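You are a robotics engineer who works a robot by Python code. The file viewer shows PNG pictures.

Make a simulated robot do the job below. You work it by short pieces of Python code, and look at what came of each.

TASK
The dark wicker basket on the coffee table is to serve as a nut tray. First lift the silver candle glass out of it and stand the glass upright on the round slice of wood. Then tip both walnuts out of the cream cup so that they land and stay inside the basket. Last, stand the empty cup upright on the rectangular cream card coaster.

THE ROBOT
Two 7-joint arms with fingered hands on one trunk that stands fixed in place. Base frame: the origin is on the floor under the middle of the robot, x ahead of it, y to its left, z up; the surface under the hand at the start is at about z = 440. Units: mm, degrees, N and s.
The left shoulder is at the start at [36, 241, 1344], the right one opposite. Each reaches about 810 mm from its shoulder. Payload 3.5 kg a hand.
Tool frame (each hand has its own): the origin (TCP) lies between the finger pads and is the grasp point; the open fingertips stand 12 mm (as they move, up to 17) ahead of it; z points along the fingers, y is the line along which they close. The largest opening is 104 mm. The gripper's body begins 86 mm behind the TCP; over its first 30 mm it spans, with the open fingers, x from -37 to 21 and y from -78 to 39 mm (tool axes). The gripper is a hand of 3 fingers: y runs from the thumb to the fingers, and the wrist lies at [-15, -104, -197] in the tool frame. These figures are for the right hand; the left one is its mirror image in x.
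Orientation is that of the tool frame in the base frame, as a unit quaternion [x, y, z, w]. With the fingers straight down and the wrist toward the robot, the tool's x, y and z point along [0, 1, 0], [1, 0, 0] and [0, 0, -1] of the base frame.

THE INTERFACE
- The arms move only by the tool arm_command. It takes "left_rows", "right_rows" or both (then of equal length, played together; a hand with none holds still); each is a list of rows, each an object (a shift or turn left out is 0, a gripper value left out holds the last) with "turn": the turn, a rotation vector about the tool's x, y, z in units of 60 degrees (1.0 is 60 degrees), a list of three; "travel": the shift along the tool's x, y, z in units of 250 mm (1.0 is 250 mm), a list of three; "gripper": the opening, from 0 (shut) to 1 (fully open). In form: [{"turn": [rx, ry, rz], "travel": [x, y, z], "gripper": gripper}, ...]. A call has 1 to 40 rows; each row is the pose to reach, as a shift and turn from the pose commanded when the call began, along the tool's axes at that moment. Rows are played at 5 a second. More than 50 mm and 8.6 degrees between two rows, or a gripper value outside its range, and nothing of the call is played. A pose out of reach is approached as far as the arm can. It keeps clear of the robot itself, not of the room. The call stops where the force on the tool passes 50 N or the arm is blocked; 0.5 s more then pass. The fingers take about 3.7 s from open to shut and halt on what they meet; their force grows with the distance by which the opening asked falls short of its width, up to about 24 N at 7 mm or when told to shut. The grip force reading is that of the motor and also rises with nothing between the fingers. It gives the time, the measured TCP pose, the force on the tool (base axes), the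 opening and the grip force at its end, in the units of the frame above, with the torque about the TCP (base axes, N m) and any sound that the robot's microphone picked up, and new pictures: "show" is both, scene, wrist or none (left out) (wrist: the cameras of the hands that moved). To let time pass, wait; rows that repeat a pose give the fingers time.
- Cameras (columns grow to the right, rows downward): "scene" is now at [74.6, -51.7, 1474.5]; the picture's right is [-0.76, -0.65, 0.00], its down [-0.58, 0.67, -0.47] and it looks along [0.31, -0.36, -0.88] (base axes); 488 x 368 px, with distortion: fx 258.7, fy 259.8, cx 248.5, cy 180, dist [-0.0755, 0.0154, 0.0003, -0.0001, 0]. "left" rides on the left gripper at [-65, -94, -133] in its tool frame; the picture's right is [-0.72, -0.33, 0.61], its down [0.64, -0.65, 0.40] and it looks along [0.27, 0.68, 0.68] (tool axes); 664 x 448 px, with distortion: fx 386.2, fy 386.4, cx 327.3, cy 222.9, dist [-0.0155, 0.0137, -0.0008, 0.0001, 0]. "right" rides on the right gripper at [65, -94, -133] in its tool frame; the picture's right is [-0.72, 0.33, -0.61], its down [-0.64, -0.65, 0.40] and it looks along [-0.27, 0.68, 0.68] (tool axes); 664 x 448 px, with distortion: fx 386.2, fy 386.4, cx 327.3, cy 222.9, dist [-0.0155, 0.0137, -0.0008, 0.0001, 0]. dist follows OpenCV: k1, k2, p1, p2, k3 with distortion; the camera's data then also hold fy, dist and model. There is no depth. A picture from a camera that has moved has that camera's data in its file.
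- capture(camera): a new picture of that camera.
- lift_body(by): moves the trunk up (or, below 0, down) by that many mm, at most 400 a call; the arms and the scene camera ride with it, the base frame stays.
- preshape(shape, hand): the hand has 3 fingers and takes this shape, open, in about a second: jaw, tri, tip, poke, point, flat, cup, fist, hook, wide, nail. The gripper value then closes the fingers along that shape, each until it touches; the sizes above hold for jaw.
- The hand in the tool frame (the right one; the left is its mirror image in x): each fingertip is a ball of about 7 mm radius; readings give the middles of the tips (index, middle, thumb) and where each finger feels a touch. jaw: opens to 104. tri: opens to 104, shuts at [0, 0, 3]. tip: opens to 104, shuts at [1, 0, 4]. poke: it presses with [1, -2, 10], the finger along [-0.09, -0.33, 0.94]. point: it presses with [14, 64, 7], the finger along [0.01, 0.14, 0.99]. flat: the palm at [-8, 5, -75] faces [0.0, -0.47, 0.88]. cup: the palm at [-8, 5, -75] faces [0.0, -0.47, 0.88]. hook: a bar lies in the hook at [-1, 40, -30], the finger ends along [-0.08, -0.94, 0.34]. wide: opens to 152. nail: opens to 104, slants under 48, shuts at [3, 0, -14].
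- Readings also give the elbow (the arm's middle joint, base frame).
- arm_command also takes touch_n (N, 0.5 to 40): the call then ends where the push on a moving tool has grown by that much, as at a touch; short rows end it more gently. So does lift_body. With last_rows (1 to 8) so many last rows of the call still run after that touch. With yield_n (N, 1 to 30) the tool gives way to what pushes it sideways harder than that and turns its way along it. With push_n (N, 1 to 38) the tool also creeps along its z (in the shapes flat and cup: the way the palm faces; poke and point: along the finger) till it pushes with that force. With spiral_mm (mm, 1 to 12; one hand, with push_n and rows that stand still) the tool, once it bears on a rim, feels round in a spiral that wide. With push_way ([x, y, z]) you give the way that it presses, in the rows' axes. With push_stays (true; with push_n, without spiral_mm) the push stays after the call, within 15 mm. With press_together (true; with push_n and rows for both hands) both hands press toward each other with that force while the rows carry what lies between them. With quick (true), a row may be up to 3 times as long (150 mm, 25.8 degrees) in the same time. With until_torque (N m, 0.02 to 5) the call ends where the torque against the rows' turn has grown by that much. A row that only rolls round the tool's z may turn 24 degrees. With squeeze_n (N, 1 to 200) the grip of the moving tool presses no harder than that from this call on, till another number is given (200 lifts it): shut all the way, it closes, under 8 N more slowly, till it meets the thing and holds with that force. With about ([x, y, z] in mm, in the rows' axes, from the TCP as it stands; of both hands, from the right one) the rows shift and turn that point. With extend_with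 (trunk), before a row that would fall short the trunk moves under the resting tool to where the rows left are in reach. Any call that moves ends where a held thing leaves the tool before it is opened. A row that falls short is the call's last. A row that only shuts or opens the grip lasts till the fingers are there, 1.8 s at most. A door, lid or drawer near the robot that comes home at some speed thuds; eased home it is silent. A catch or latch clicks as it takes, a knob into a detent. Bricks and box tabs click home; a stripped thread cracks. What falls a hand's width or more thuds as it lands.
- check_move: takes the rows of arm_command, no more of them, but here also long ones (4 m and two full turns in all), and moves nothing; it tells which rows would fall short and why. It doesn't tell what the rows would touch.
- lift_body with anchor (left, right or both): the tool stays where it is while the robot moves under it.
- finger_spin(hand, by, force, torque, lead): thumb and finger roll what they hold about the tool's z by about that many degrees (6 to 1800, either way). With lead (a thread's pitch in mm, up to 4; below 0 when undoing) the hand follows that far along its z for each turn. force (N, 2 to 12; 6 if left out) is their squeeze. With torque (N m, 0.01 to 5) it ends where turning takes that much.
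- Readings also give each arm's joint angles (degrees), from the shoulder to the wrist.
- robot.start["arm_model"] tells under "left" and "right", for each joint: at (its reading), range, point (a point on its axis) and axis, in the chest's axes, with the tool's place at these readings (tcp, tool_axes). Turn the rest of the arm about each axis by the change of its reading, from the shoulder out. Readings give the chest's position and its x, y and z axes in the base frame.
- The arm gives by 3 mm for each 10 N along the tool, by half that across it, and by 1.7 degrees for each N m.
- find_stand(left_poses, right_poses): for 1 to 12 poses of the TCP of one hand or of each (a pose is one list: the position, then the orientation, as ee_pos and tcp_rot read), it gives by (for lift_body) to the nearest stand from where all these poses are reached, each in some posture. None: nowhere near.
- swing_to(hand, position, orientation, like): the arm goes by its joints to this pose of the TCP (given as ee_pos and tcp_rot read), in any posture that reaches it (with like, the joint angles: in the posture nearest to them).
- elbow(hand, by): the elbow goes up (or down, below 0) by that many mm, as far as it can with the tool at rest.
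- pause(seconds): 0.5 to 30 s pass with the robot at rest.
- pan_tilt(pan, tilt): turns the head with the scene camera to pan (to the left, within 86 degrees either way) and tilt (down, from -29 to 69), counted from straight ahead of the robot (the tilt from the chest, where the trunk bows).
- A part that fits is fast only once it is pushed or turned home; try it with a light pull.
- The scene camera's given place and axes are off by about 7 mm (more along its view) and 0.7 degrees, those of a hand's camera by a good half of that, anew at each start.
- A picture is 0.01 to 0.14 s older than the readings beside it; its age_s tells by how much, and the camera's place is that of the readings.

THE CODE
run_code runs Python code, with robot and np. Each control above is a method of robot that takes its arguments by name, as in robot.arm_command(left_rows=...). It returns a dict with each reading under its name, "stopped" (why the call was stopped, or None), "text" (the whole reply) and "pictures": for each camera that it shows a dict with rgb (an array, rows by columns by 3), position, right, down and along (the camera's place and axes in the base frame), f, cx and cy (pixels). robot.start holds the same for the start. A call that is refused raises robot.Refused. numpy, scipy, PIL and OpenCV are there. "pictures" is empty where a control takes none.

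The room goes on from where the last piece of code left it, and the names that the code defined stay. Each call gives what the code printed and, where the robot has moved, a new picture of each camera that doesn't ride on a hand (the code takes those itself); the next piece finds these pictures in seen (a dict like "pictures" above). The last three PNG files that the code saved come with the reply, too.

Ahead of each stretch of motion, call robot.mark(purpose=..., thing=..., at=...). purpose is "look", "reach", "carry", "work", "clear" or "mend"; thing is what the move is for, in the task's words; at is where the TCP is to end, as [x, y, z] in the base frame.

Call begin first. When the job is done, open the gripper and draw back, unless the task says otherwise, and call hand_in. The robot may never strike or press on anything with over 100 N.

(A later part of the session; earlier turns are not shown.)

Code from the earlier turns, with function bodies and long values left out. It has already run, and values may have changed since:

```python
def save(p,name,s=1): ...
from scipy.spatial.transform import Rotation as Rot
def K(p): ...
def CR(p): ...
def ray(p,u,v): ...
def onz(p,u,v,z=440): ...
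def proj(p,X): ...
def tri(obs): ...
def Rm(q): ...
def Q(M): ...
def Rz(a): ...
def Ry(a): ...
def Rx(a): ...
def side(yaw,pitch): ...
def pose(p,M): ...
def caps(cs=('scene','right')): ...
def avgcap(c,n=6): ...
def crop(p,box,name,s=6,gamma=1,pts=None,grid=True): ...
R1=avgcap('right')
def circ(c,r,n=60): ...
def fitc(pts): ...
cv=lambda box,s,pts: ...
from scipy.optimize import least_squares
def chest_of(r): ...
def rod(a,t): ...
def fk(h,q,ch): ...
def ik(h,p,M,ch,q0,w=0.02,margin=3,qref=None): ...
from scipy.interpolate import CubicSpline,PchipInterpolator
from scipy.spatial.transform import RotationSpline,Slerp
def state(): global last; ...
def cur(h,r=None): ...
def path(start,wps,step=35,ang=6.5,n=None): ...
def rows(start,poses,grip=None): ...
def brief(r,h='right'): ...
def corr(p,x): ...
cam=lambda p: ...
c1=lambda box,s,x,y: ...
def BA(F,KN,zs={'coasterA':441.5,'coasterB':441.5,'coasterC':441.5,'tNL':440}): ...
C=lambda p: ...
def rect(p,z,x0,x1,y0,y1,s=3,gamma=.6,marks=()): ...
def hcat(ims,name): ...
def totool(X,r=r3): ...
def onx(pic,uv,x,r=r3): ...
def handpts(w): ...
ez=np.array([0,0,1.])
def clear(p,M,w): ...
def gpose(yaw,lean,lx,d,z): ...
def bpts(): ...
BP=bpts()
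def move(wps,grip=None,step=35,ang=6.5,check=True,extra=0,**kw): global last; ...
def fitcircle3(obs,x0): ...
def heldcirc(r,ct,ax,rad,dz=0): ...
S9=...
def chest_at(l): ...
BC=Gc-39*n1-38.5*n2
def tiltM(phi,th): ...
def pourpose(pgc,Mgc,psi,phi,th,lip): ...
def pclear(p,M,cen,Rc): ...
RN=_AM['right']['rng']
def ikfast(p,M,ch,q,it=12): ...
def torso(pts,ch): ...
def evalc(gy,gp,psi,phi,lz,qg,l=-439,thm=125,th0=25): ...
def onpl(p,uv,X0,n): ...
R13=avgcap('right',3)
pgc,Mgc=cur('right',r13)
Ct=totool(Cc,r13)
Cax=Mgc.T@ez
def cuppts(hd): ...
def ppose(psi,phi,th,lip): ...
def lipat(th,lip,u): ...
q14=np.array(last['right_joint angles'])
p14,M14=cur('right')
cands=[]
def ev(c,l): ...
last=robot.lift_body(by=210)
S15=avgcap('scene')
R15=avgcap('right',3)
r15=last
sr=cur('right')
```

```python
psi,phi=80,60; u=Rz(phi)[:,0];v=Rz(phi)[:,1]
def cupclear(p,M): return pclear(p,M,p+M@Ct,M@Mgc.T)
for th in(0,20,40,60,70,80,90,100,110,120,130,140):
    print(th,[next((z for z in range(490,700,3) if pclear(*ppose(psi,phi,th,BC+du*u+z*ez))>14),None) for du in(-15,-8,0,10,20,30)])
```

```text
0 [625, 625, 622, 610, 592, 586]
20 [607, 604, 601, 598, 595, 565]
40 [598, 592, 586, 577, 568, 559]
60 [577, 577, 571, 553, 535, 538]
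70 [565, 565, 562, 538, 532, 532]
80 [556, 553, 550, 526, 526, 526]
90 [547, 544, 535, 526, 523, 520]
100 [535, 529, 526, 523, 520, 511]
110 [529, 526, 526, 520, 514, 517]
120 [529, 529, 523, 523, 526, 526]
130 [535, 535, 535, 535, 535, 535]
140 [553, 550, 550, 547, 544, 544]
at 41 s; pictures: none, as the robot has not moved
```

```python
LT=PchipInterpolator([0,20,40,60,75,90,100,110,120,130,140],[(30,680),(28,642),(22,597),(14,559),(9,539),(3,532),(-3,530),(-7,530),(-10,532),(-10,541),(-10,556)])
def pp(th):
    du,z=LT(th); return ppose(psi,phi,th,BC+du*u+z*ez)[:2]
print([round(cupclear(*pp(t))) for t in range(0,141,10)])
print([round(cupclear(*x)) for x in path(cur('right'),[pp(0)],35,6.5)])
robot.mark(purpose="carry",thing="cream cup",at=pp(0)[0].tolist())
if move([pp(0)],None,35,6.5) and not last['stopped']:
    R16=avgcap('right',3); r16=last
    sr=cur('right'); rr=rows(sr,[pp(t) for t in(3,8,14,21,28,35,42,48,54,58,60)])
    c=robot.check_move(right_rows=rr+rows(sr,[pp(t) for t in range(66,133,6)]))['text']; print(c)
    if 'fall short' not in c:
        robot.mark(purpose="work",thing="walnuts out of the cream cup into the basket",at=pp(112)[0].tolist())
        last=robot.arm_command(right_rows=rr); brief(last)
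    R17=avgcap('right',3); S17=avgcap('scene',3); r17=last
    crop(C(R17),(0,0,664,448),'r.png',2,0.6,pts=[(heldcirc(r17,Ct,Cax,45),'red')]); crop(C(S17),(295,190,440,320),'c1.png',7,0.6)
```

```text
[69, 63, 55, 45, 36, 28, 21, 17, 17, 16, 16, 16, 16, 19, 21]
[279, 276, 271, 266, 256, 238, 211, 180, 150, 123, 100, 74, 55, 47, 42, 47, 60, 69]
t 45.4 stopped None
   right_ee_pos: [221.1, -373.8, 664.4]
   right_tcp_rot: [0.781, 0.512, 0.302, -0.194]
   right_contact_force: [0.0, 0.6, -2.7]
   right_ft_torque: [0.0, 0.01, 0.01]
   right_grip_width: 89.1
   right_finger_force: 16.9
   right_shape: jaw
   right_fingertips: [[5.2, 52.1, 4.7], [-10.5, 45.8, 4.2], [0.2, -50.4, 4.1]]
   right_touch: [[6.3, 46.3, -3.7], [-9.2, 41.0, 5.1], [2.2, -44.3, -4.5]]
   right_joint angles: [-65.1, 54.6, 9.6, 109.2, 41.0, 20.8, 54.5]
   right_elbow: [-67.4, -492.6, 1047.5]
   right joints allow a turn about the tool's z of: [170.0, -270.0]
   trunk travel left (down, up): [-210.0, 544.0]
   chest position: [76.0, 0.2, 1115.3]
   chest axes: [[0.9775, 0.0, -0.2109], [0.0, 1.0, 0.0001], [0.2109, -0.0001, 0.9775]]
every row is in reach
right fingertips at the last pose, as now bent (base frame): [[275.0, -383.0, 580.0], [271.0, -379.0, 596.0], [192.0, -325.0, 594.0]]
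t 48.1 stopped None
   right_ee_pos: [218.1, -380.3, 592.8]
   right_tcp_rot: [0.837, 0.522, -0.161, 0.04]
   right_contact_force: [-0.5, 0.6, -1.4]
   right_ft_torque: [0.01, -0.04, -0.01]
   right_grip_width: 89.1
   right_finger_force: 17.0
   right_shape: jaw
   right_fingertips: [[5.2, 52.1, 4.7], [-10.1, 44.7, 5.0], [0.2, -51.3, 3.8]]
   right_touch: [[7.0, 46.3, -5.9], [-9.3, 39.8, 5.3], [1.5, -43.7, -6.1]]
   right_joint angles: [-34.7, 13.7, 3.8, 122.7, -21.7, -59.6, 37.9]
   right_elbow: [-97.2, -313.7, 889.1]
   right joints allow a turn about the tool's z of: [30.0, -300.0]
   trunk travel left (down, up): [-210.0, 544.0]
   chest position: [76.1, 0.2, 1116.2]
   chest axes: [[0.9774, 0.0001, -0.2113], [0.0, 1.0, 0.0002], [0.2113, -0.0002, 0.9774]]
at 48 s; pictures: scene, r.png, c1.png
```

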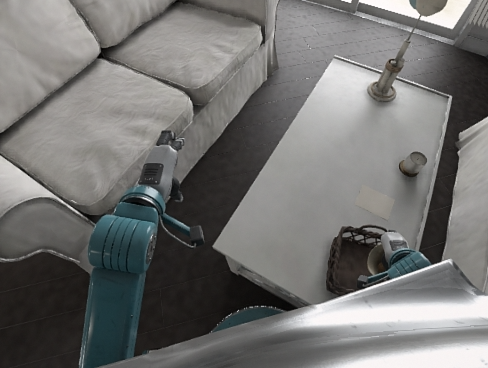

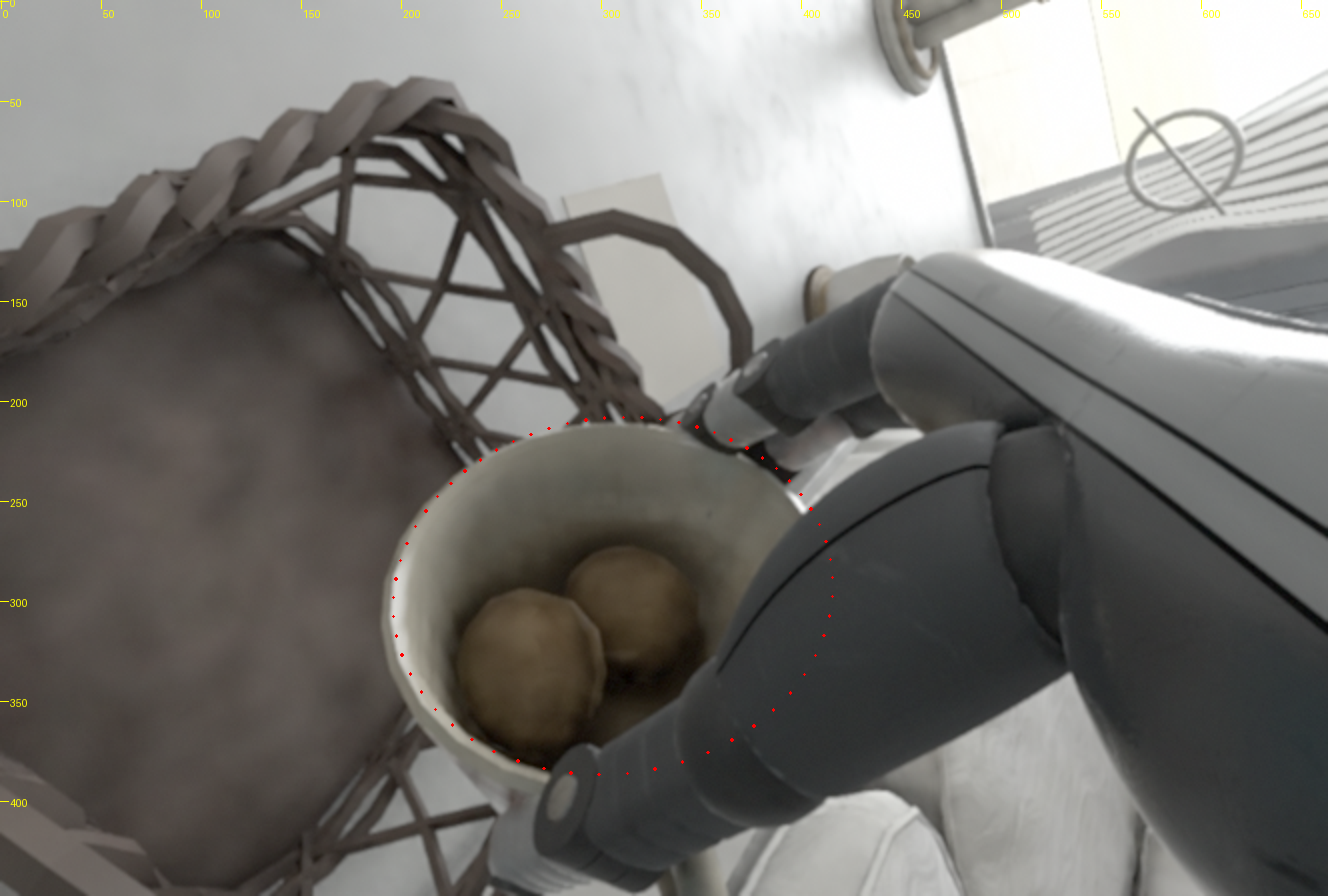

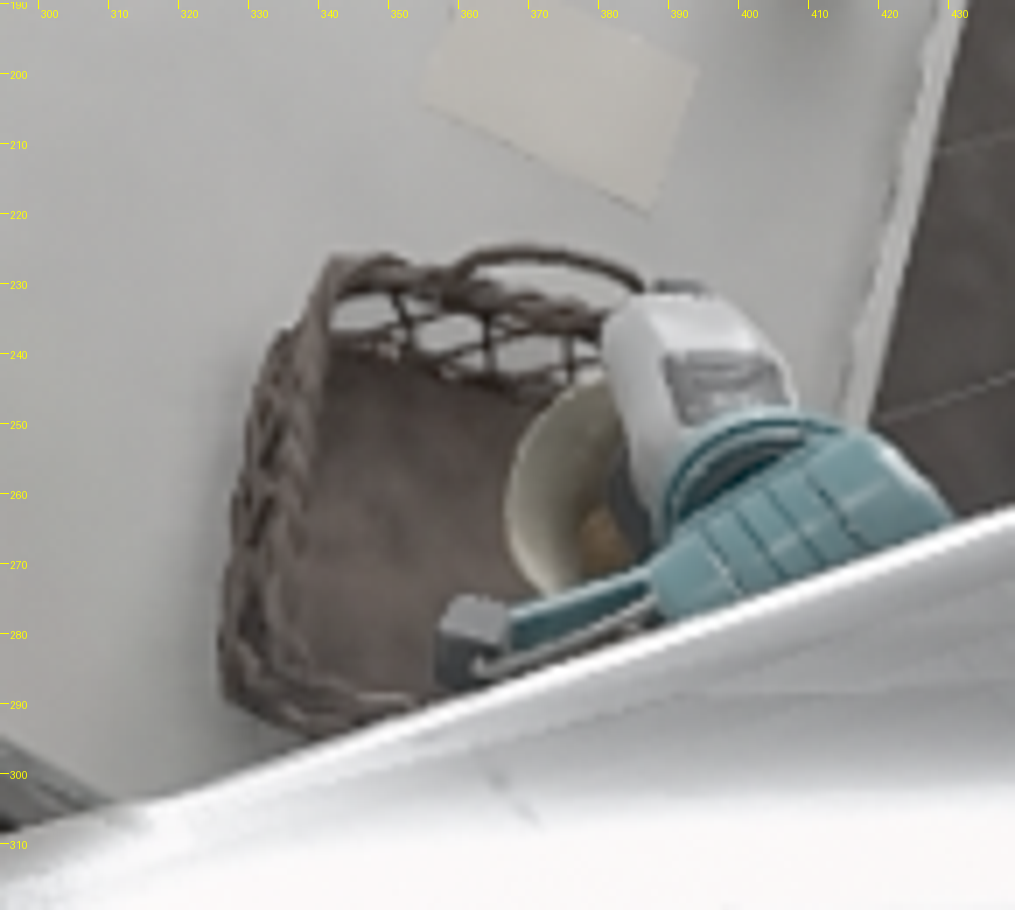

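```python
sr=cur('right'); ths=[63,67,71,75,78.5,82]+list(np.arange(84.5,105,2.5))
last=robot.arm_command(right_rows=rows(sr,[pp(t) for t in ths])); brief(last); th_now=ths[-1]
R18=avgcap('right',3); S18=avgcap('scene',3); r18=last
crop(C(R18),(0,0,664,448),'r.png',2,0.6,pts=[(heldcirc(r18,Ct,Cax,45),'red')]); crop(C(S18),(295,190,440,320),'c1.png',7,0.6)
```

```text
t 51.4 stopped None
   right_ee_pos: [225.6, -364.6, 580.2]
   right_tcp_rot: [0.73, 0.442, -0.474, 0.215]
   right_contact_force: [-1.2, -0.1, -1.5]
   right_ft_torque: [0.05, -0.01, 0.02]
   right_grip_width: 88.8
   right_finger_force: 16.4
   right_shape: jaw
   right_fingertips: [[6.0, 51.3, 4.9], [-11.5, 43.2, 5.3], [0.2, -50.0, 3.9]]
   right_touch: [[6.8, 44.8, -5.0], [-9.0, 38.7, 4.9], [1.7, -43.4, -8.5]]
   right_joint angles: [-9.2, 10.7, -24.6, 92.5, -58.8, -97.3, 39.9]
   right_elbow: [10.7, -285.9, 822.6]
   right joints allow a turn about the tool's z of: [60.0, -190.0]
   trunk travel left (down, up): [-210.0, 544.0]
   chest position: [75.9, 0.3, 1116.2]
   chest axes: [[0.9775, 0.0, -0.2111], [0.0, 1.0, 0.0001], [0.2111, -0.0001, 0.9775]]
at 51 s; pictures: scene, r.png, c1.png
```

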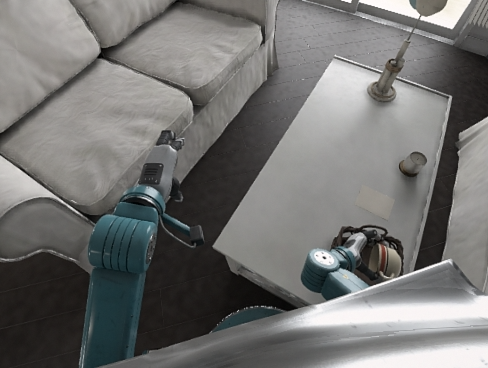

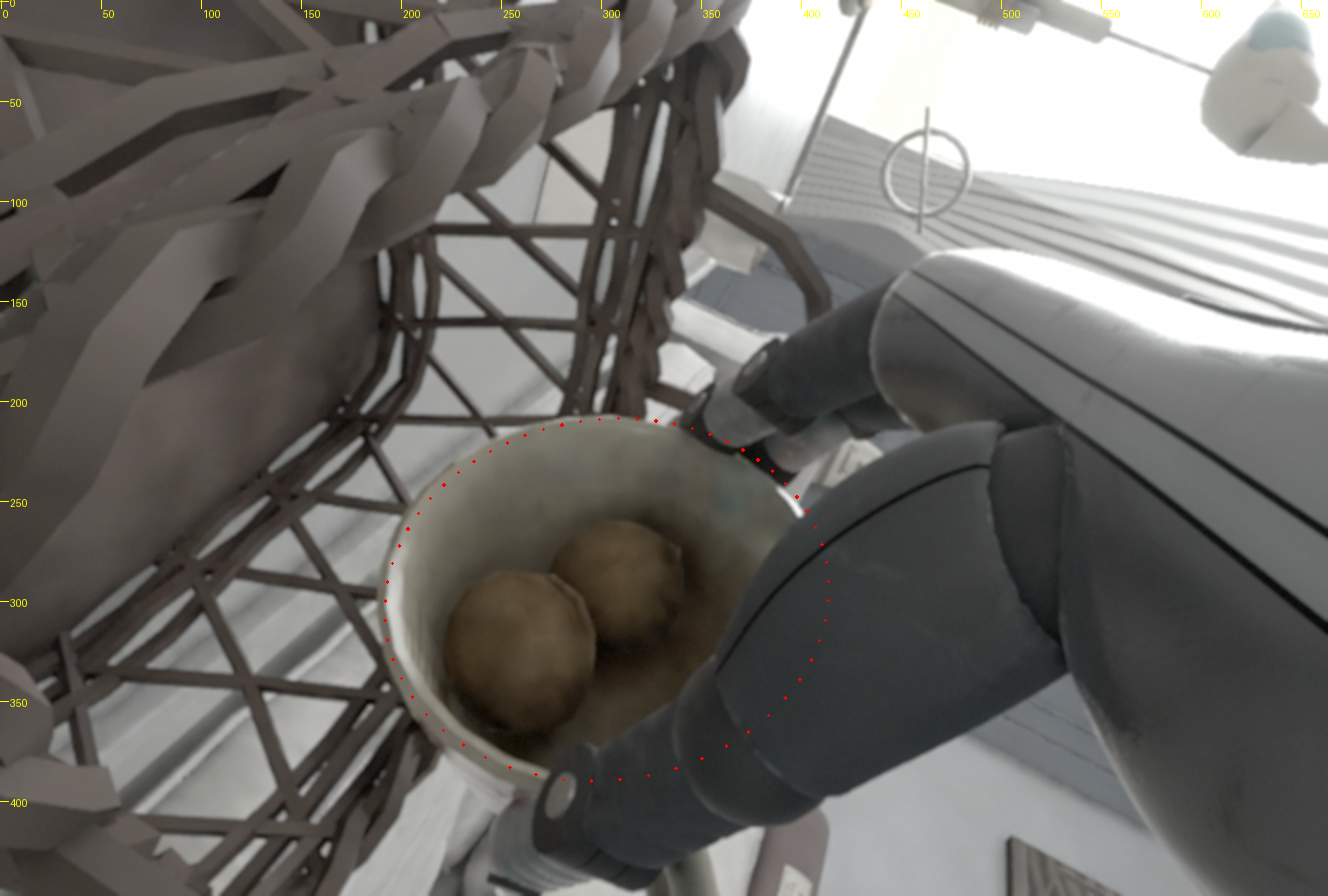

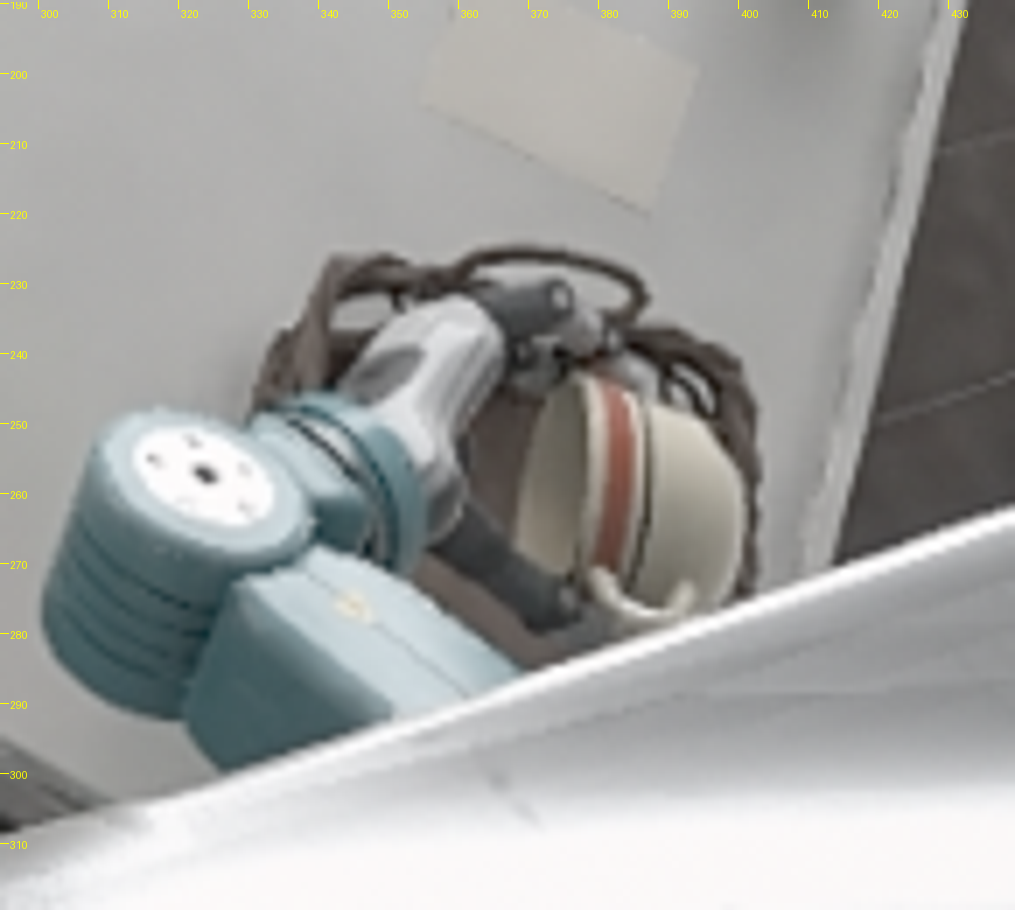

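```python
print([(t,clear(*pp(t),88)) for t in(105,115,122,130,140)])
Rq=avgcap('right',1); save(Rq,'q.png',1)
sr=cur('right'); ths=list(np.arange(106.5,123,2.0))
last=robot.arm_command(right_rows=rows(sr,[pp(t) for t in ths])); brief(last); th_now=ths[-1]
R19=avgcap('right',1); S19=avgcap('scene',3); r19=last
crop(C(R19),(0,0,664,448),'r.png',2,0.6,pts=[(heldcirc(r19,Ct,Cax,45),'red')]); crop(C(S19),(275,190,440,320),'c1.png',7,0.6)
```

```text
[(105, {'i': 23.3, 'm': 15.5, 't': 28.4, 'p': 58.1, 'c': 59.4}), (115, {'i': 23.2, 'm': 15.1, 't': 28.0, 'p': 44.4, 'c': 49.4}), (122, {'i': 23.2, 'm': 15.5, 't': 28.1, 'p': 36.0, 'c': 47.3}), (130, {'i': 20.7, 'm': 18.6, 't': 29.1, 'p': 31.3, 'c': 48.1}), (140, {'i': 20.8, 'm': 26.2, 't': 27.7, 'p': 28.7, 'c': 47.7})]
t 53.6 stopped None
   right_ee_pos: [232.4, -356.2, 583.2]
   right_tcp_rot: [0.654, 0.386, -0.59, 0.275]
   right_contact_force: [0.0, 1.0, -2.2]
   right_ft_torque: [0.02, -0.06, -0.04]
   right_grip_width: 87.7
   right_finger_force: 16.9
   right_shape: jaw
   right_fingertips: [[4.5, 51.3, 5.2], [-11.1, 42.6, 5.7], [-1.2, -51.1, 4.2]]
   right_touch: [[7.0, 44.6, -6.4], [-9.5, 38.6, 5.4], [1.4, -43.7, -6.3]]
   right_joint angles: [1.2, 4.3, -28.1, 69.9, -68.2, -105.8, 38.5]
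   right_elbow: [65.6, -250.5, 809.6]
   right joints allow a turn about the tool's z of: [40.0, -150.0]
   trunk travel left (down, up): [-210.0, 544.0]
   chest position: [75.9, 0.4, 1116.2]
   chest axes: [[0.9775, 0.0, -0.2111], [0.0, 1.0, 0.0], [0.2111, 0.0, 0.9775]]
   heard: thud, thud
at 54 s; pictures: scene, q.png, r.png, c1.png
```

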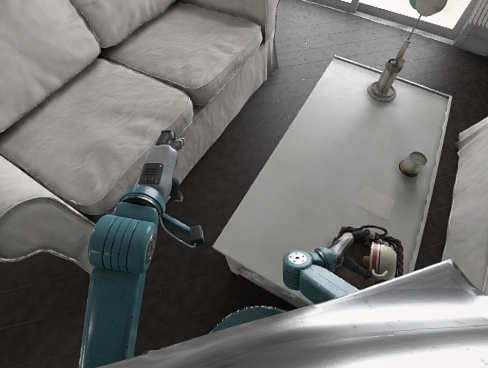

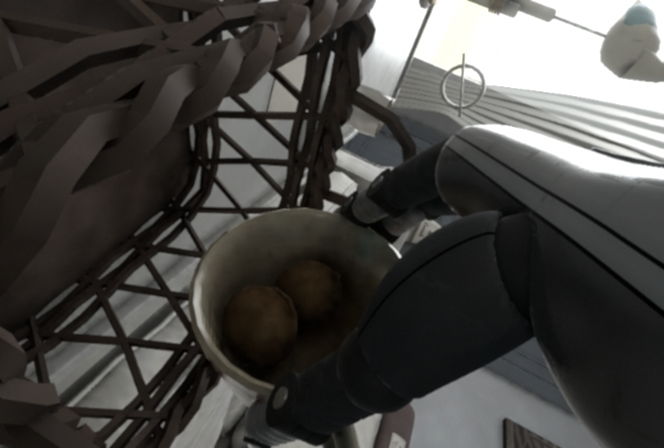

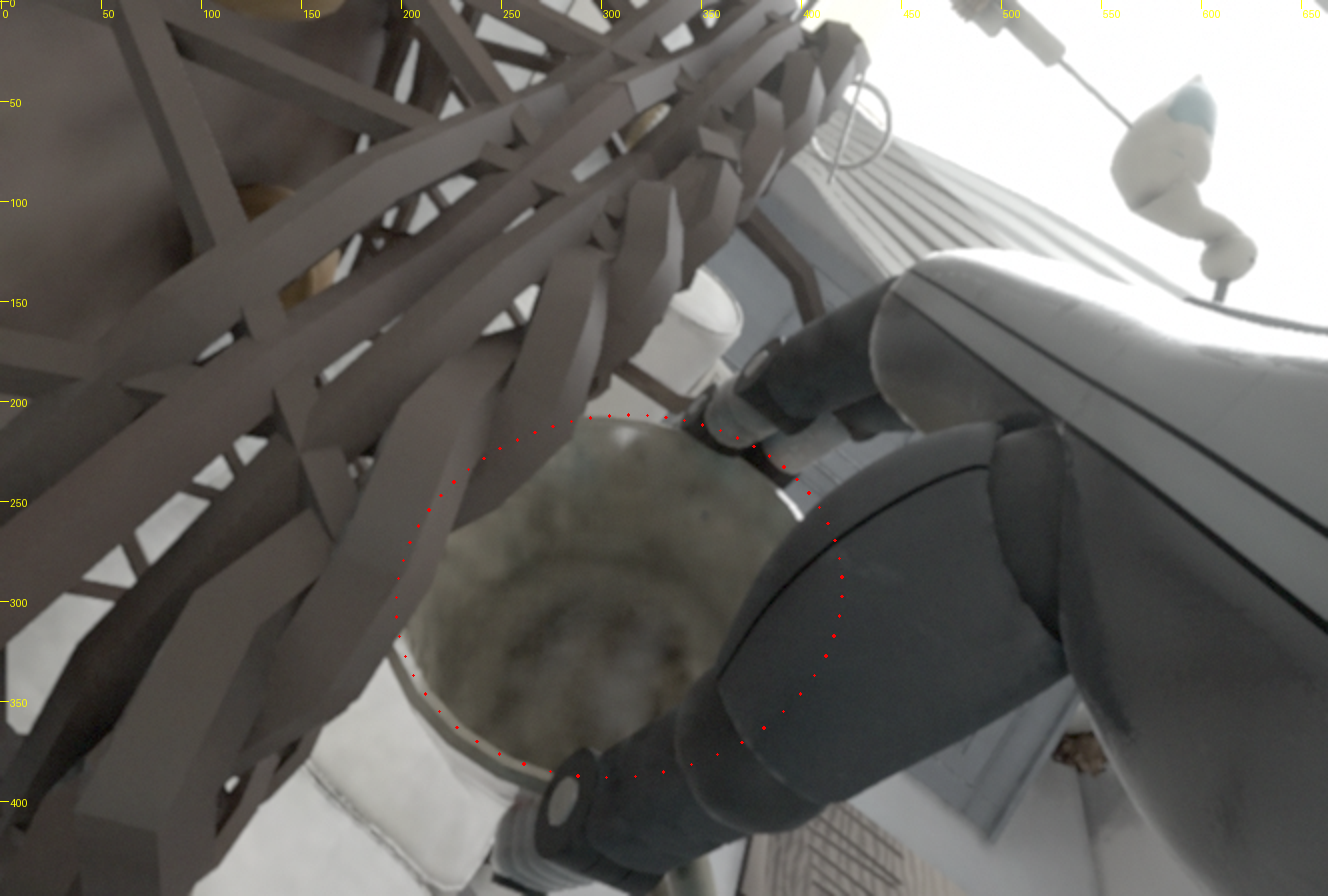

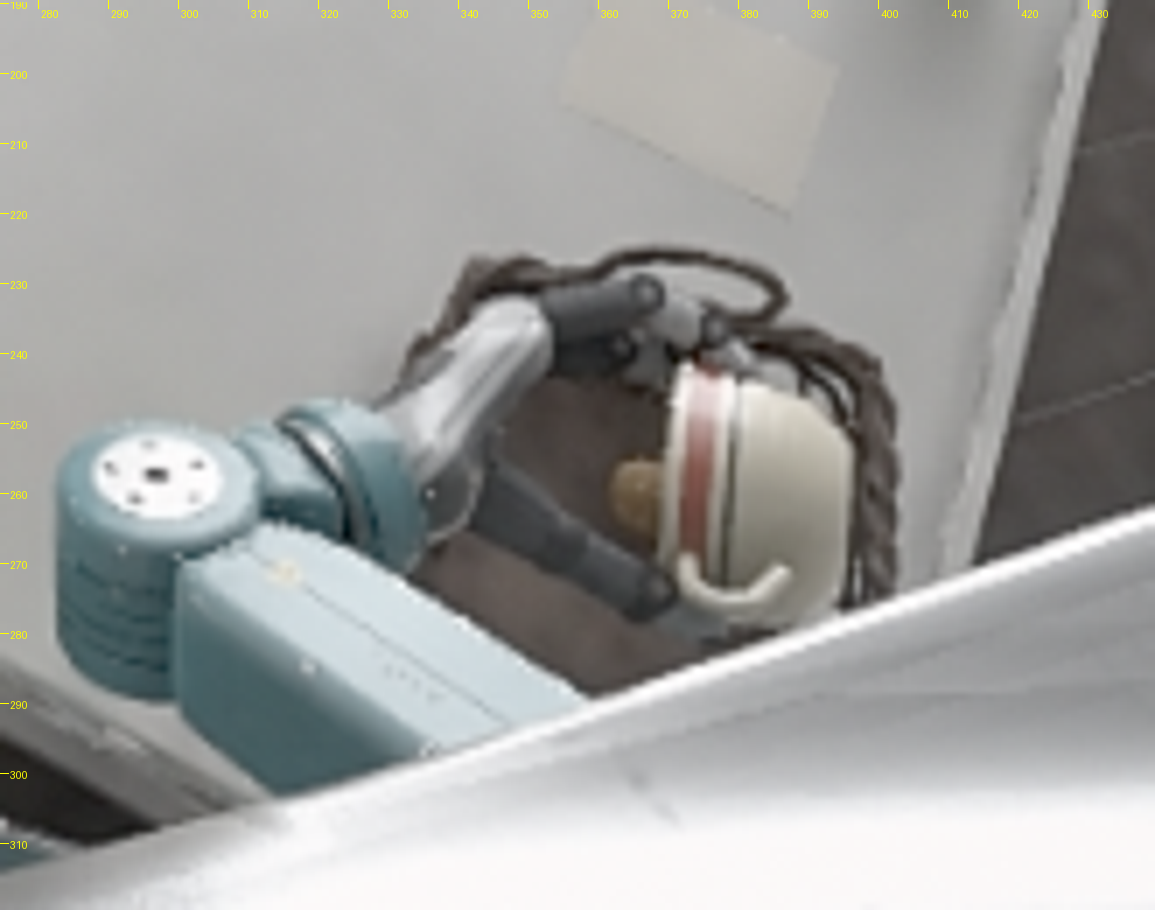

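```python
co=[onz(C(S9),*c1((390,110),7,*q),442) for q in[(108,698),(168,508),(484,650),(444,855)]]; print(np.array(co),np.mean(co,0))
print(onz(C(R1),*c1((280,300),5,80,138),442),onz(C(R1),*c1((280,300),5,538,601),442),onz(C(R17),281.5,98.5,442),onz(C(R17),329,86,442))
KO=np.array([420,-524,442.]); Mk=Rz(80)@Mgc; offk=Mk@Ct; pk=np.array([KO[0]-offk[0],KO[1]-offk[1],489.]); print(pk,cupclear(pk+[0,0,5],Mk),clear(pk,Mk,104))
print(ik('right',pk,Mk,chest_at(-229-135),np.array([0,50,0,80,60,-20,0.])))
sr=cur('right')
def up(t,dz,dxy=(0,0)): p,M=pp(t); return p+[dxy[0],dxy[1],dz],M
wps=[up(100,14),up(70,40),up(40,45,(40,-25)),(np.array([340,-460,668.]),pp(15)[1]),(pk+[0,0,158],Mk)]
pr=path(sr,wps,35,7); cl=[round(cupclear(*x)) for x in pr]; print(cl)
if min(cl)>=14:
    robot.mark(purpose="carry",thing="cream cup",at=pk.tolist())
    move(wps,None,35,7)
    R20=avgcap('right',3); S20=avgcap('scene',4); r20=last
    crop(C(R20),(0,0,664,448),'r.png',2,0.7,pts=[(heldcirc(r20,Ct,Cax,45),'red')]); crop(C(S20),(305,140,470,310),'c1.png',6,0.6)
```

```text
[[ 431.128 -448.8    442.   ]
 [ 493.146 -514.918  442.   ]
 [ 407.433 -599.083  442.   ]
 [ 345.173 -533.785  442.   ]] [ 419.22  -524.146  442.   ]
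[ 432.682 -451.823  442.   ] [ 409.081 -601.295  442.   ] [ 433.764 -450.487  442.   ] [ 495.789 -514.295  442.   ]
[ 420.471 -529.524  489.   ] 34.69364591288769 {'i': 178.5, 'm': 186.2, 't': 98.4, 'p': 110.9, 'c': 96.5}
(array([  2.774,  36.343,  30.395,  61.627, 103.261, -54.956, -35.433]), np.float64(0.023496945426739416))
[16, 18, 20, 22, 26, 28, 31, 35, 39, 43, 48, 44, 38, 31, 28, 35, 51, 73, 98, 115, 124]
t 58.8 stopped None
   right_ee_pos: [420.6, -529.8, 646.6]
   right_tcp_rot: [0.782, 0.511, 0.298, -0.195]
   right_contact_force: [-0.2, 0.1, -0.5]
   right_ft_torque: [-0.02, 0.02, -0.03]
   right_grip_width: 88.5
   right_finger_force: 17.0
   right_shape: jaw
   right_fingertips: [[5.1, 52.7, 5.6], [-11.1, 42.6, 5.7], [0.4, -50.1, 4.0]]
   right_touch: [[7.6, 44.8, -5.3], [-10.7, 39.2, 5.1], [2.1, -43.7, -5.3]]
   right_joint angles: [11.5, 71.4, -47.0, 60.7, 14.0, 32.7, 108.2]
   right_elbow: [115.6, -521.7, 993.6]
   right joints allow a turn about the tool's z of: [30.0, -20.0]
   trunk travel left (down, up): [-210.0, 544.0]
   chest position: [75.9, 0.3, 1116.3]
   chest axes: [[0.9775, 0.0001, -0.211], [-0.0001, 1.0, 0.0001], [0.211, -0.0001, 0.9775]]
at 59 s; pictures: scene, r.png, c1.png
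```

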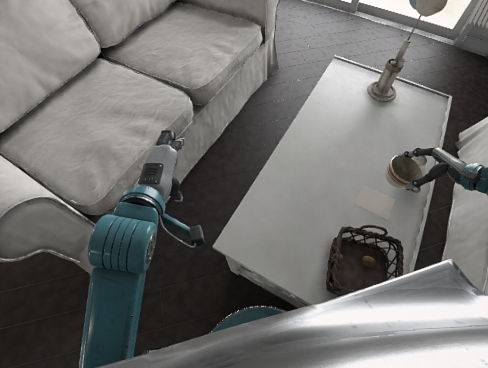

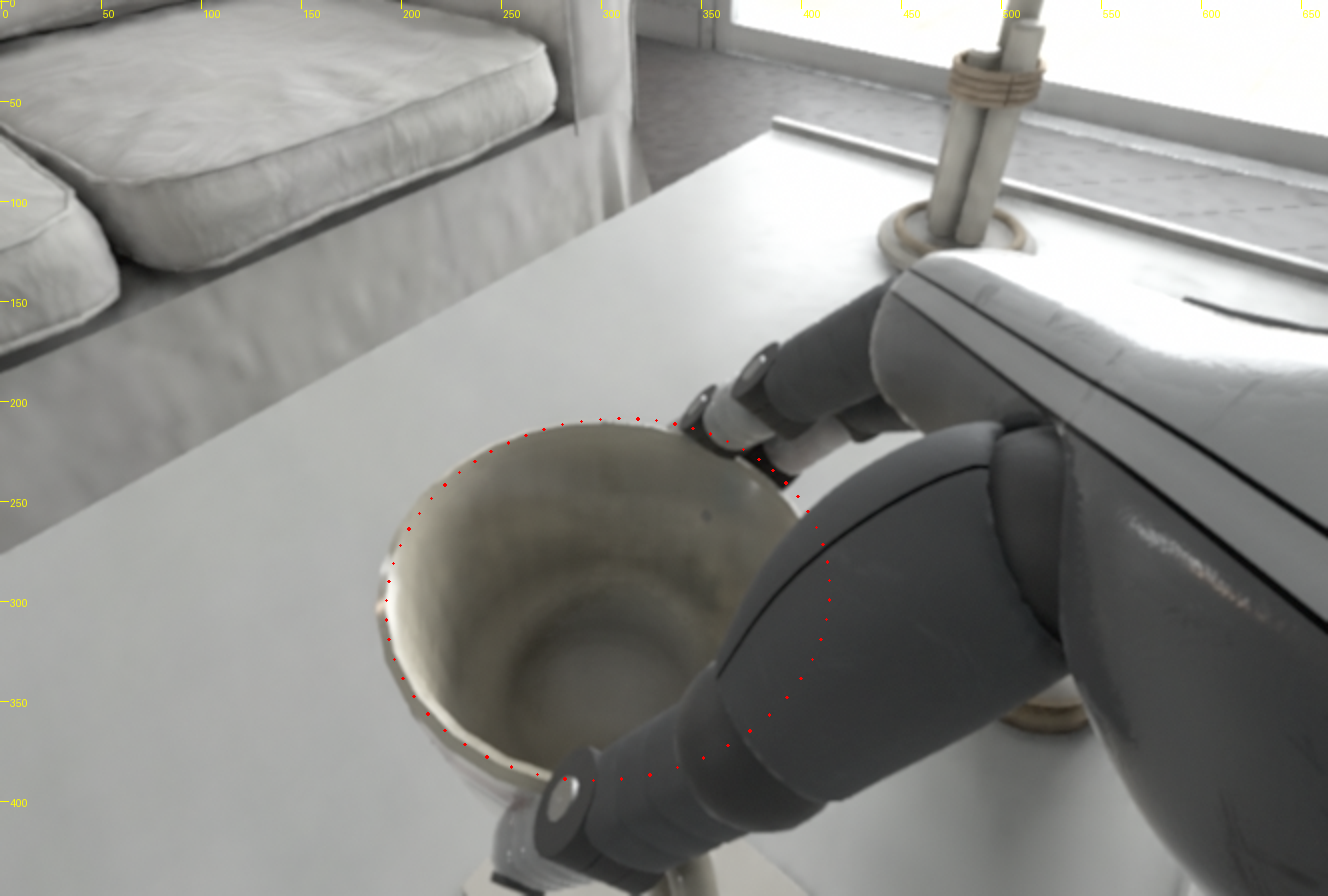

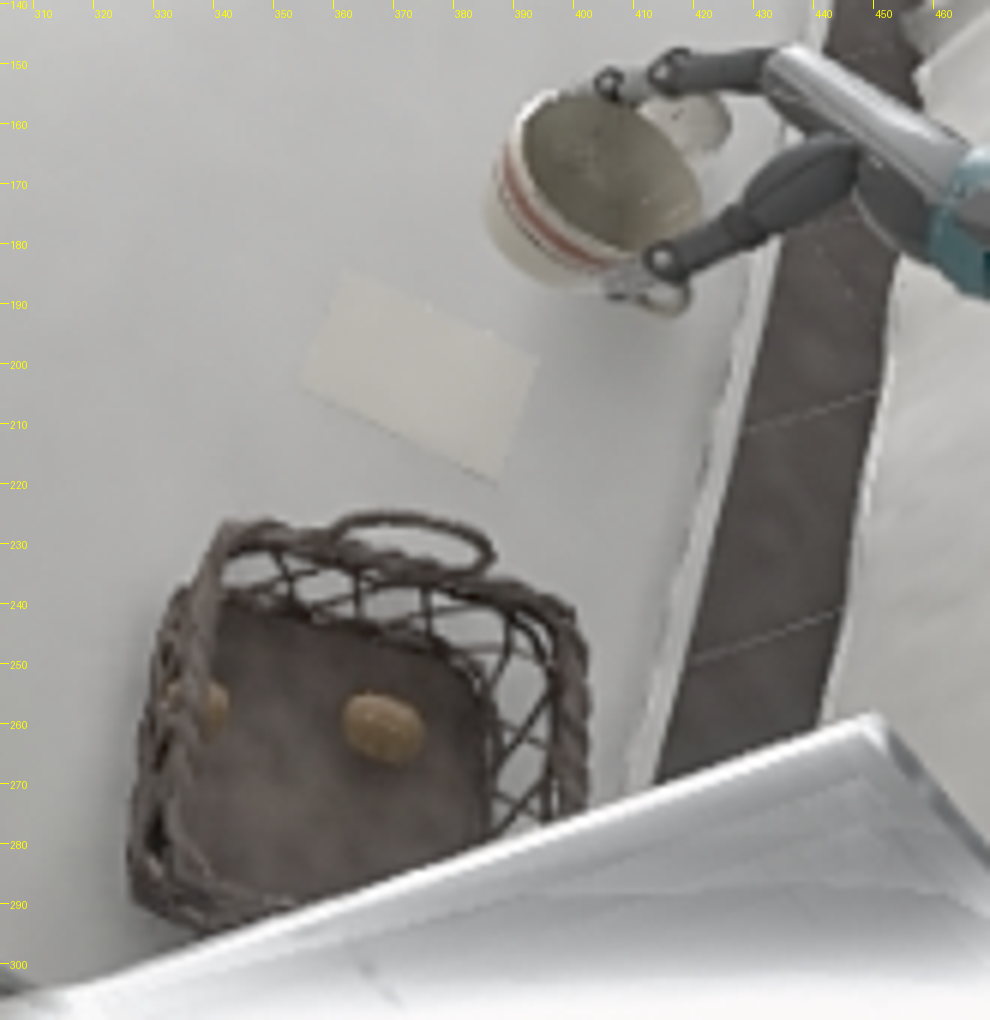

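```python
crop(C(R13),(175,195,415,448),'c1.png',4,0.8)
crop(C(R20),(175,195,415,448),'c2.png',4,0.8)
crop(C(S20),(378,145,432,198),'c3.png',16,0.9,pts=[(heldcirc(r20,Ct,Cax,45),'red'),(heldcirc(r20,Ct,Cax,35,-50),'blue'),(heldcirc(r20,Ct,Cax,26,-63),'cyan')])
```

```text
at 59 s; pictures: c1.png, c2.png, c3.png
```

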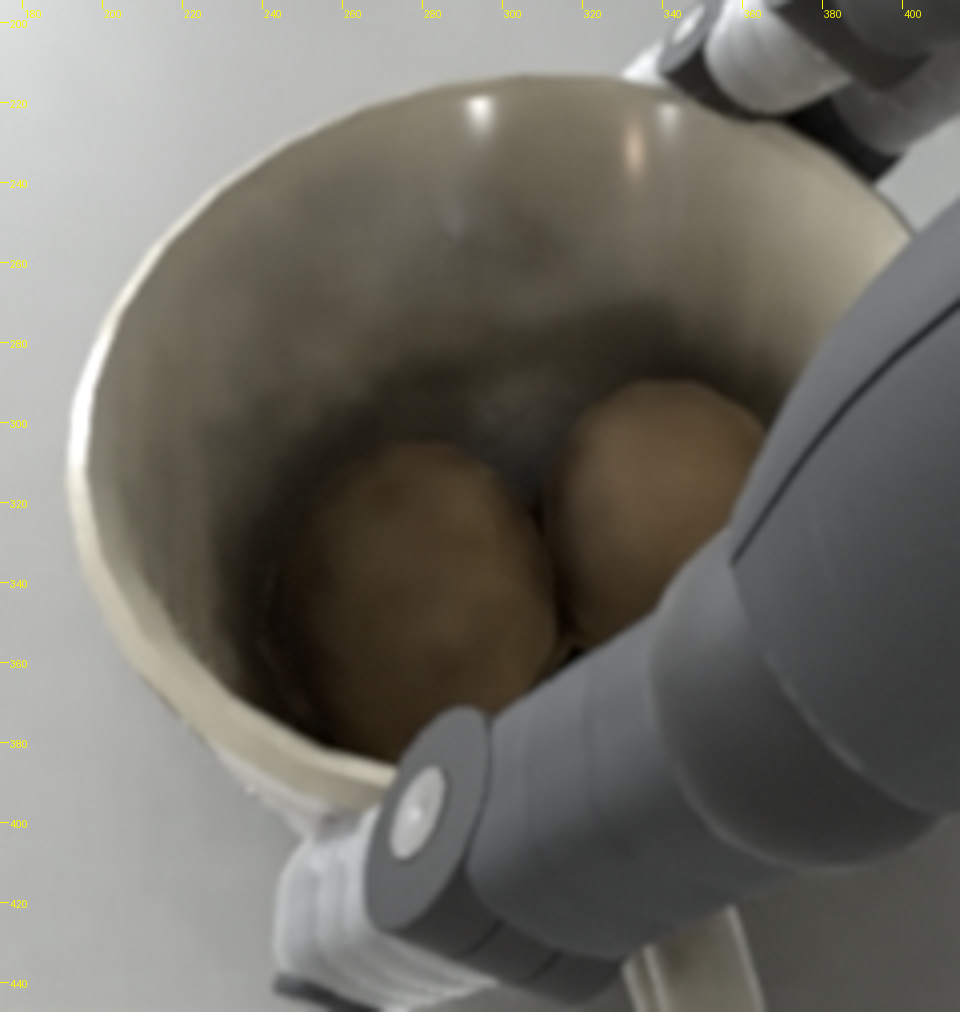

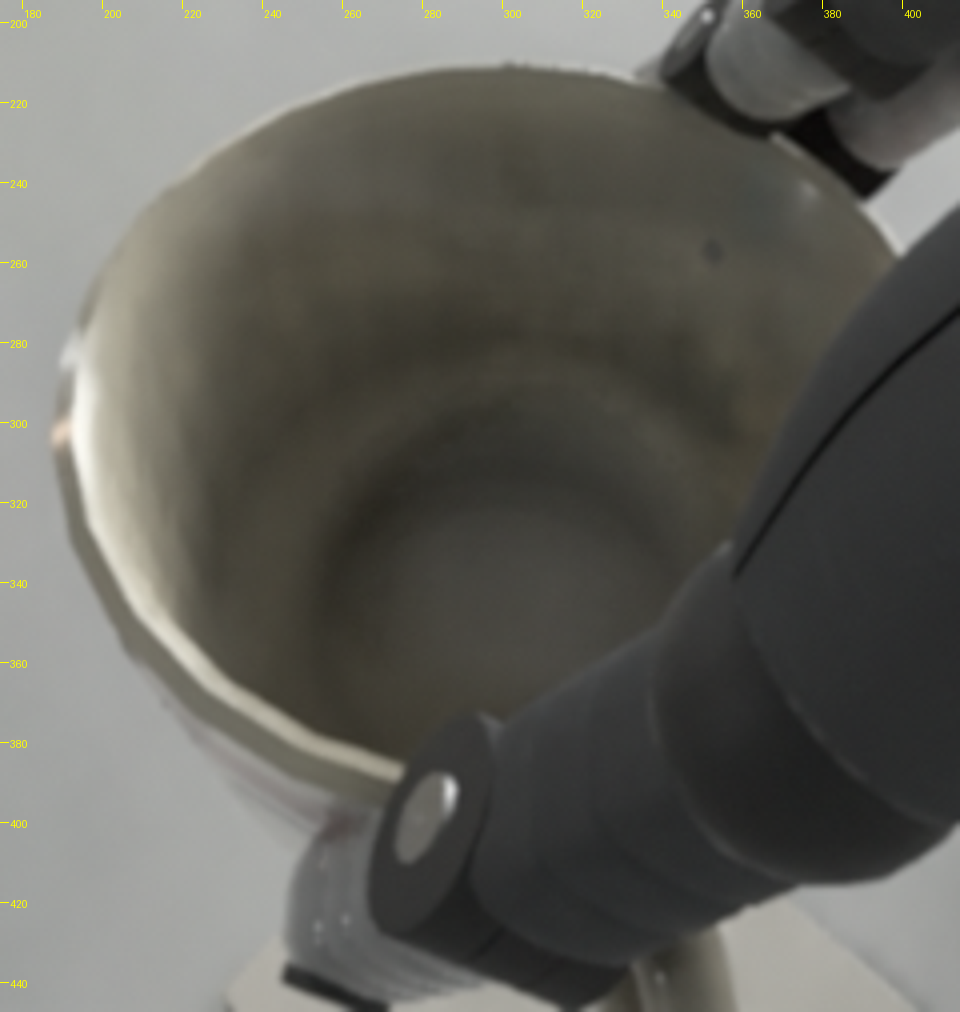

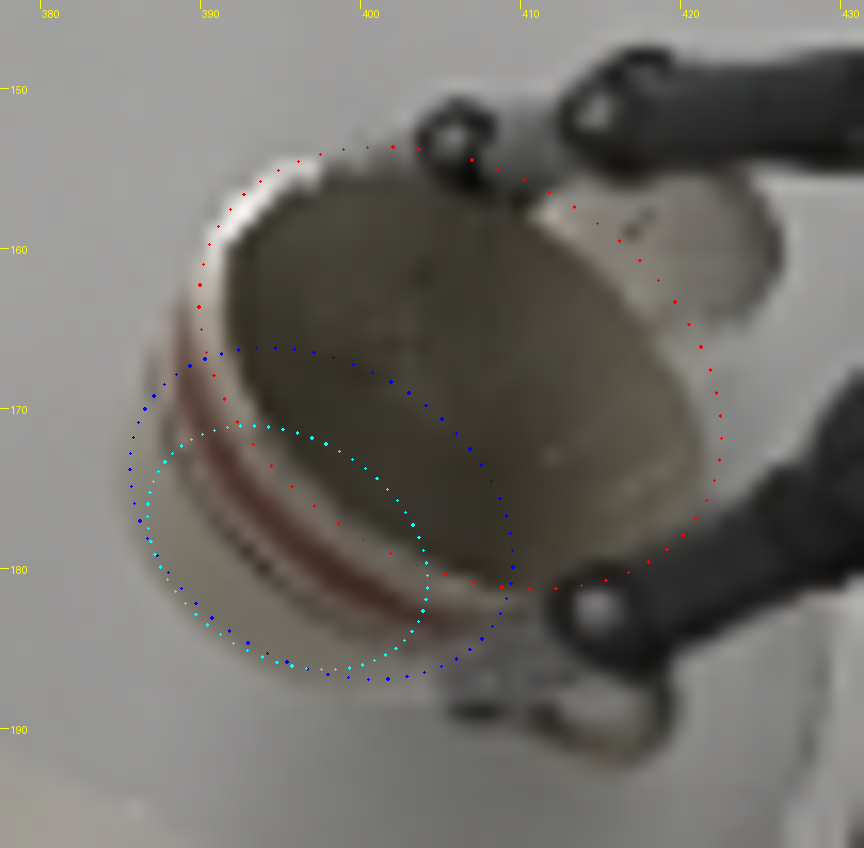

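```python
TC=dict(R20); TC['position']=np.array([65,-94,-133.]); Mc=Rot.from_matrix(np.array([[-.7189,.3265,-.6137],[-.6412,-.6527,.4035],[-.2689,.6836,.6785]]).T).as_matrix(); TC['right'],TC['down'],TC['along']=Mc.T; TC=C(TC)
a13=cv((175,195),4,[(66,470),(76,390),(110,315),(160,245),(225,180),(320,120),(430,85),(530,73),(625,78),(830,150),(880,187),(912,228),(80,560),(122,650),(220,725),(310,768),(385,786)])
a20=cv((175,195),4,[(53,440),(62,355),(98,280),(145,210),(215,150),(310,100),(410,72),(500,65),(610,73),(820,162),(865,205),(900,250),(72,530),(124,632),(215,705),(305,757),(390,781)])
def fitrim(pts,x0,fixr=None):
    def f(v):
        Rr=Rot.from_rotvec(np.radians([v[3],v[4],0])).as_matrix(); piv=np.array([0,0,-2.]); c=piv+Rr@(Ct-piv)+v[:3]; ax=Rr@Cax
        return np.r_[[(np.linalg.norm(onpl(TC,uv,c,ax)-c)-45.4)/.4 for uv in pts],(v[:3]-x0[:3])/1.0,(v[3:]-x0[3:])/[3,8]]
    s=least_squares(f,x0); return s.x,np.sqrt(np.mean(s.fun**2))
x13,e=fitrim(a13,np.zeros(5)); print(x13,e); x20,e=fitrim(a20,x13); print(x20,e,x20-x13)
d=x20-x13; Rr=Rot.from_rotvec(np.radians([d[3],d[4],0])).as_matrix(); Cax2=Rr@Cax; print(Mk@Cax2,np.degrees(np.arccos((Mk@Cax2)[2])))
```

```text
[ 0.83  -1.197 -0.924  1.355 -2.955] 0.8548517851751961
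[ 1.855 -1.393  0.209  3.397  4.035] 0.5859503361545626 [ 1.025 -0.196  1.133  2.042  6.99 ]
[-0.023 -0.122  0.992] 7.153431618013203
at 59 s; pictures: none, as the robot has not moved
```

```python
Rr=Rot.from_rotvec(np.radians([1.4,5,0])).as_matrix(); Cax2=Rr@Cax; piv=np.array([0,0,-2.]); Ct2=piv+Rr@(Ct-piv)+[1,0,1]
Mk2=Mk@Rr.T; bot=Mk2@(Ct2-62*Cax2); pk2=KO-bot; print(pk2,Mk2@Cax2)
robot.mark(purpose="carry",thing="cream cup",at=pk2.tolist())
last=robot.lift_body(by=-125); brief(last)
R21=avgcap('right',3); S21=avgcap('scene',4); r21=last
sr=cur('right'); s_=Slerp([0,1],Rot.from_matrix([sr[1],Mk2]))
ps=[(np.r_[sr[0][:2]+(pk2-sr[0])[:2]*t,z],s_(t).as_matrix()) for z,t in[(515,.25),(508,.6),(501,.9),(496,1),(493,1),(490.5,1),(488,1),(485.5,1),(483,1),(480.5,1),(478,1)]]
c=robot.check_move(right_rows=rows(sr,ps))['text']; print(c)
if 'fall short' not in c and not last['stopped'] and abs(sr[0][2]-521)<6:
    last=robot.arm_command(right_rows=rows(sr,ps),touch_n=2.0); brief(last)
R22=avgcap('right',3); S22=avgcap('scene',4); r22=last
crop(C(R22),(0,0,664,448),'r.png',2,0.7,pts=[(heldcirc(r22,Ct2,Cax2,45),'red')]); crop(C(S22),(325,130,488,320),'c1.png',6,0.7)
```

```text
[ 419.879 -530.941  488.792] [0. 0. 1.]
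t 60.9 stopped None
   right_ee_pos: [421.0, -529.7, 522.1]
   right_tcp_rot: [0.782, 0.511, 0.299, -0.196]
   right_contact_force: [0.7, 0.3, -1.7]
   right_ft_torque: [0.01, 0.01, 0.0]
   right_grip_width: 88.5
   right_finger_force: 16.8
   right_shape: jaw
   right_fingertips: [[5.1, 52.7, 5.6], [-11.1, 42.6, 5.7], [0.4, -50.1, 4.0]]
   right_touch: [[7.3, 44.4, -4.6], [-10.1, 39.0, 5.2], [1.5, -43.4, -4.9]]
   right_joint angles: [0.8, 75.2, -35.1, 67.7, 25.7, 34.9, 97.1]
   right_elbow: [138.8, -529.8, 888.5]
   trunk travel left (down, up): [-85.0, 669.0]
   chest position: [129.9, 0.1, 990.4]
   chest axes: [[0.9334, 0.0001, -0.3588], [0.0, 1.0, 0.0002], [0.3588, -0.0002, 0.9334]]
every row is in reach
right fingertips at the last pose, as now bent (base frame): [[470.0, -546.0, 477.0], [456.0, -554.0, 467.0], [375.0, -508.0, 473.0]]
t 63.2 stopped stopped in row 8 (right hand): the force on the tool changed by as much as was asked; the commanded pose now lies on the row's line, as far along as the tool got
   right_ee_pos: [420.3, -531.8, 490.8]
   right_tcp_rot: [0.796, 0.518, 0.267, -0.164]
   right_contact_force: [0.1, 0.2, -1.5]
   right_ft_torque: [-0.01, -0.02, 0.01]
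   right_grip_width: 87.3
   right_finger_force: 16.8
   right_shape: jaw
   right_fingertips: [[5.7, 51.8, 5.3], [-11.1, 42.6, 5.7], [-1.0, -50.4, 3.7]]
   right_touch: [[7.3, 44.8, -5.1], [-8.4, 38.2, 5.1], [1.5, -44.3, -1.0]]
   right_joint angles: [3.1, 71.1, -35.4, 66.3, 23.5, 28.9, 92.5]
   right_elbow: [136.0, -520.1, 868.0]
   right joints allow a turn about the tool's z of: [150.0, -30.0]
   trunk travel left (down, up): [-85.0, 669.0]
   chest position: [129.8, 0.2, 990.4]
   chest axes: [[0.9334, 0.0, -0.3588], [0.0, 1.0, 0.0], [0.3588, 0.0, 0.9334]]
   stopped in row 8 (right hand): the force on the tool changed by as much as was asked; the commanded pose now lies on the row's line, as far along as the tool got
at 63 s; pictures: scene, r.png, c1.png
```

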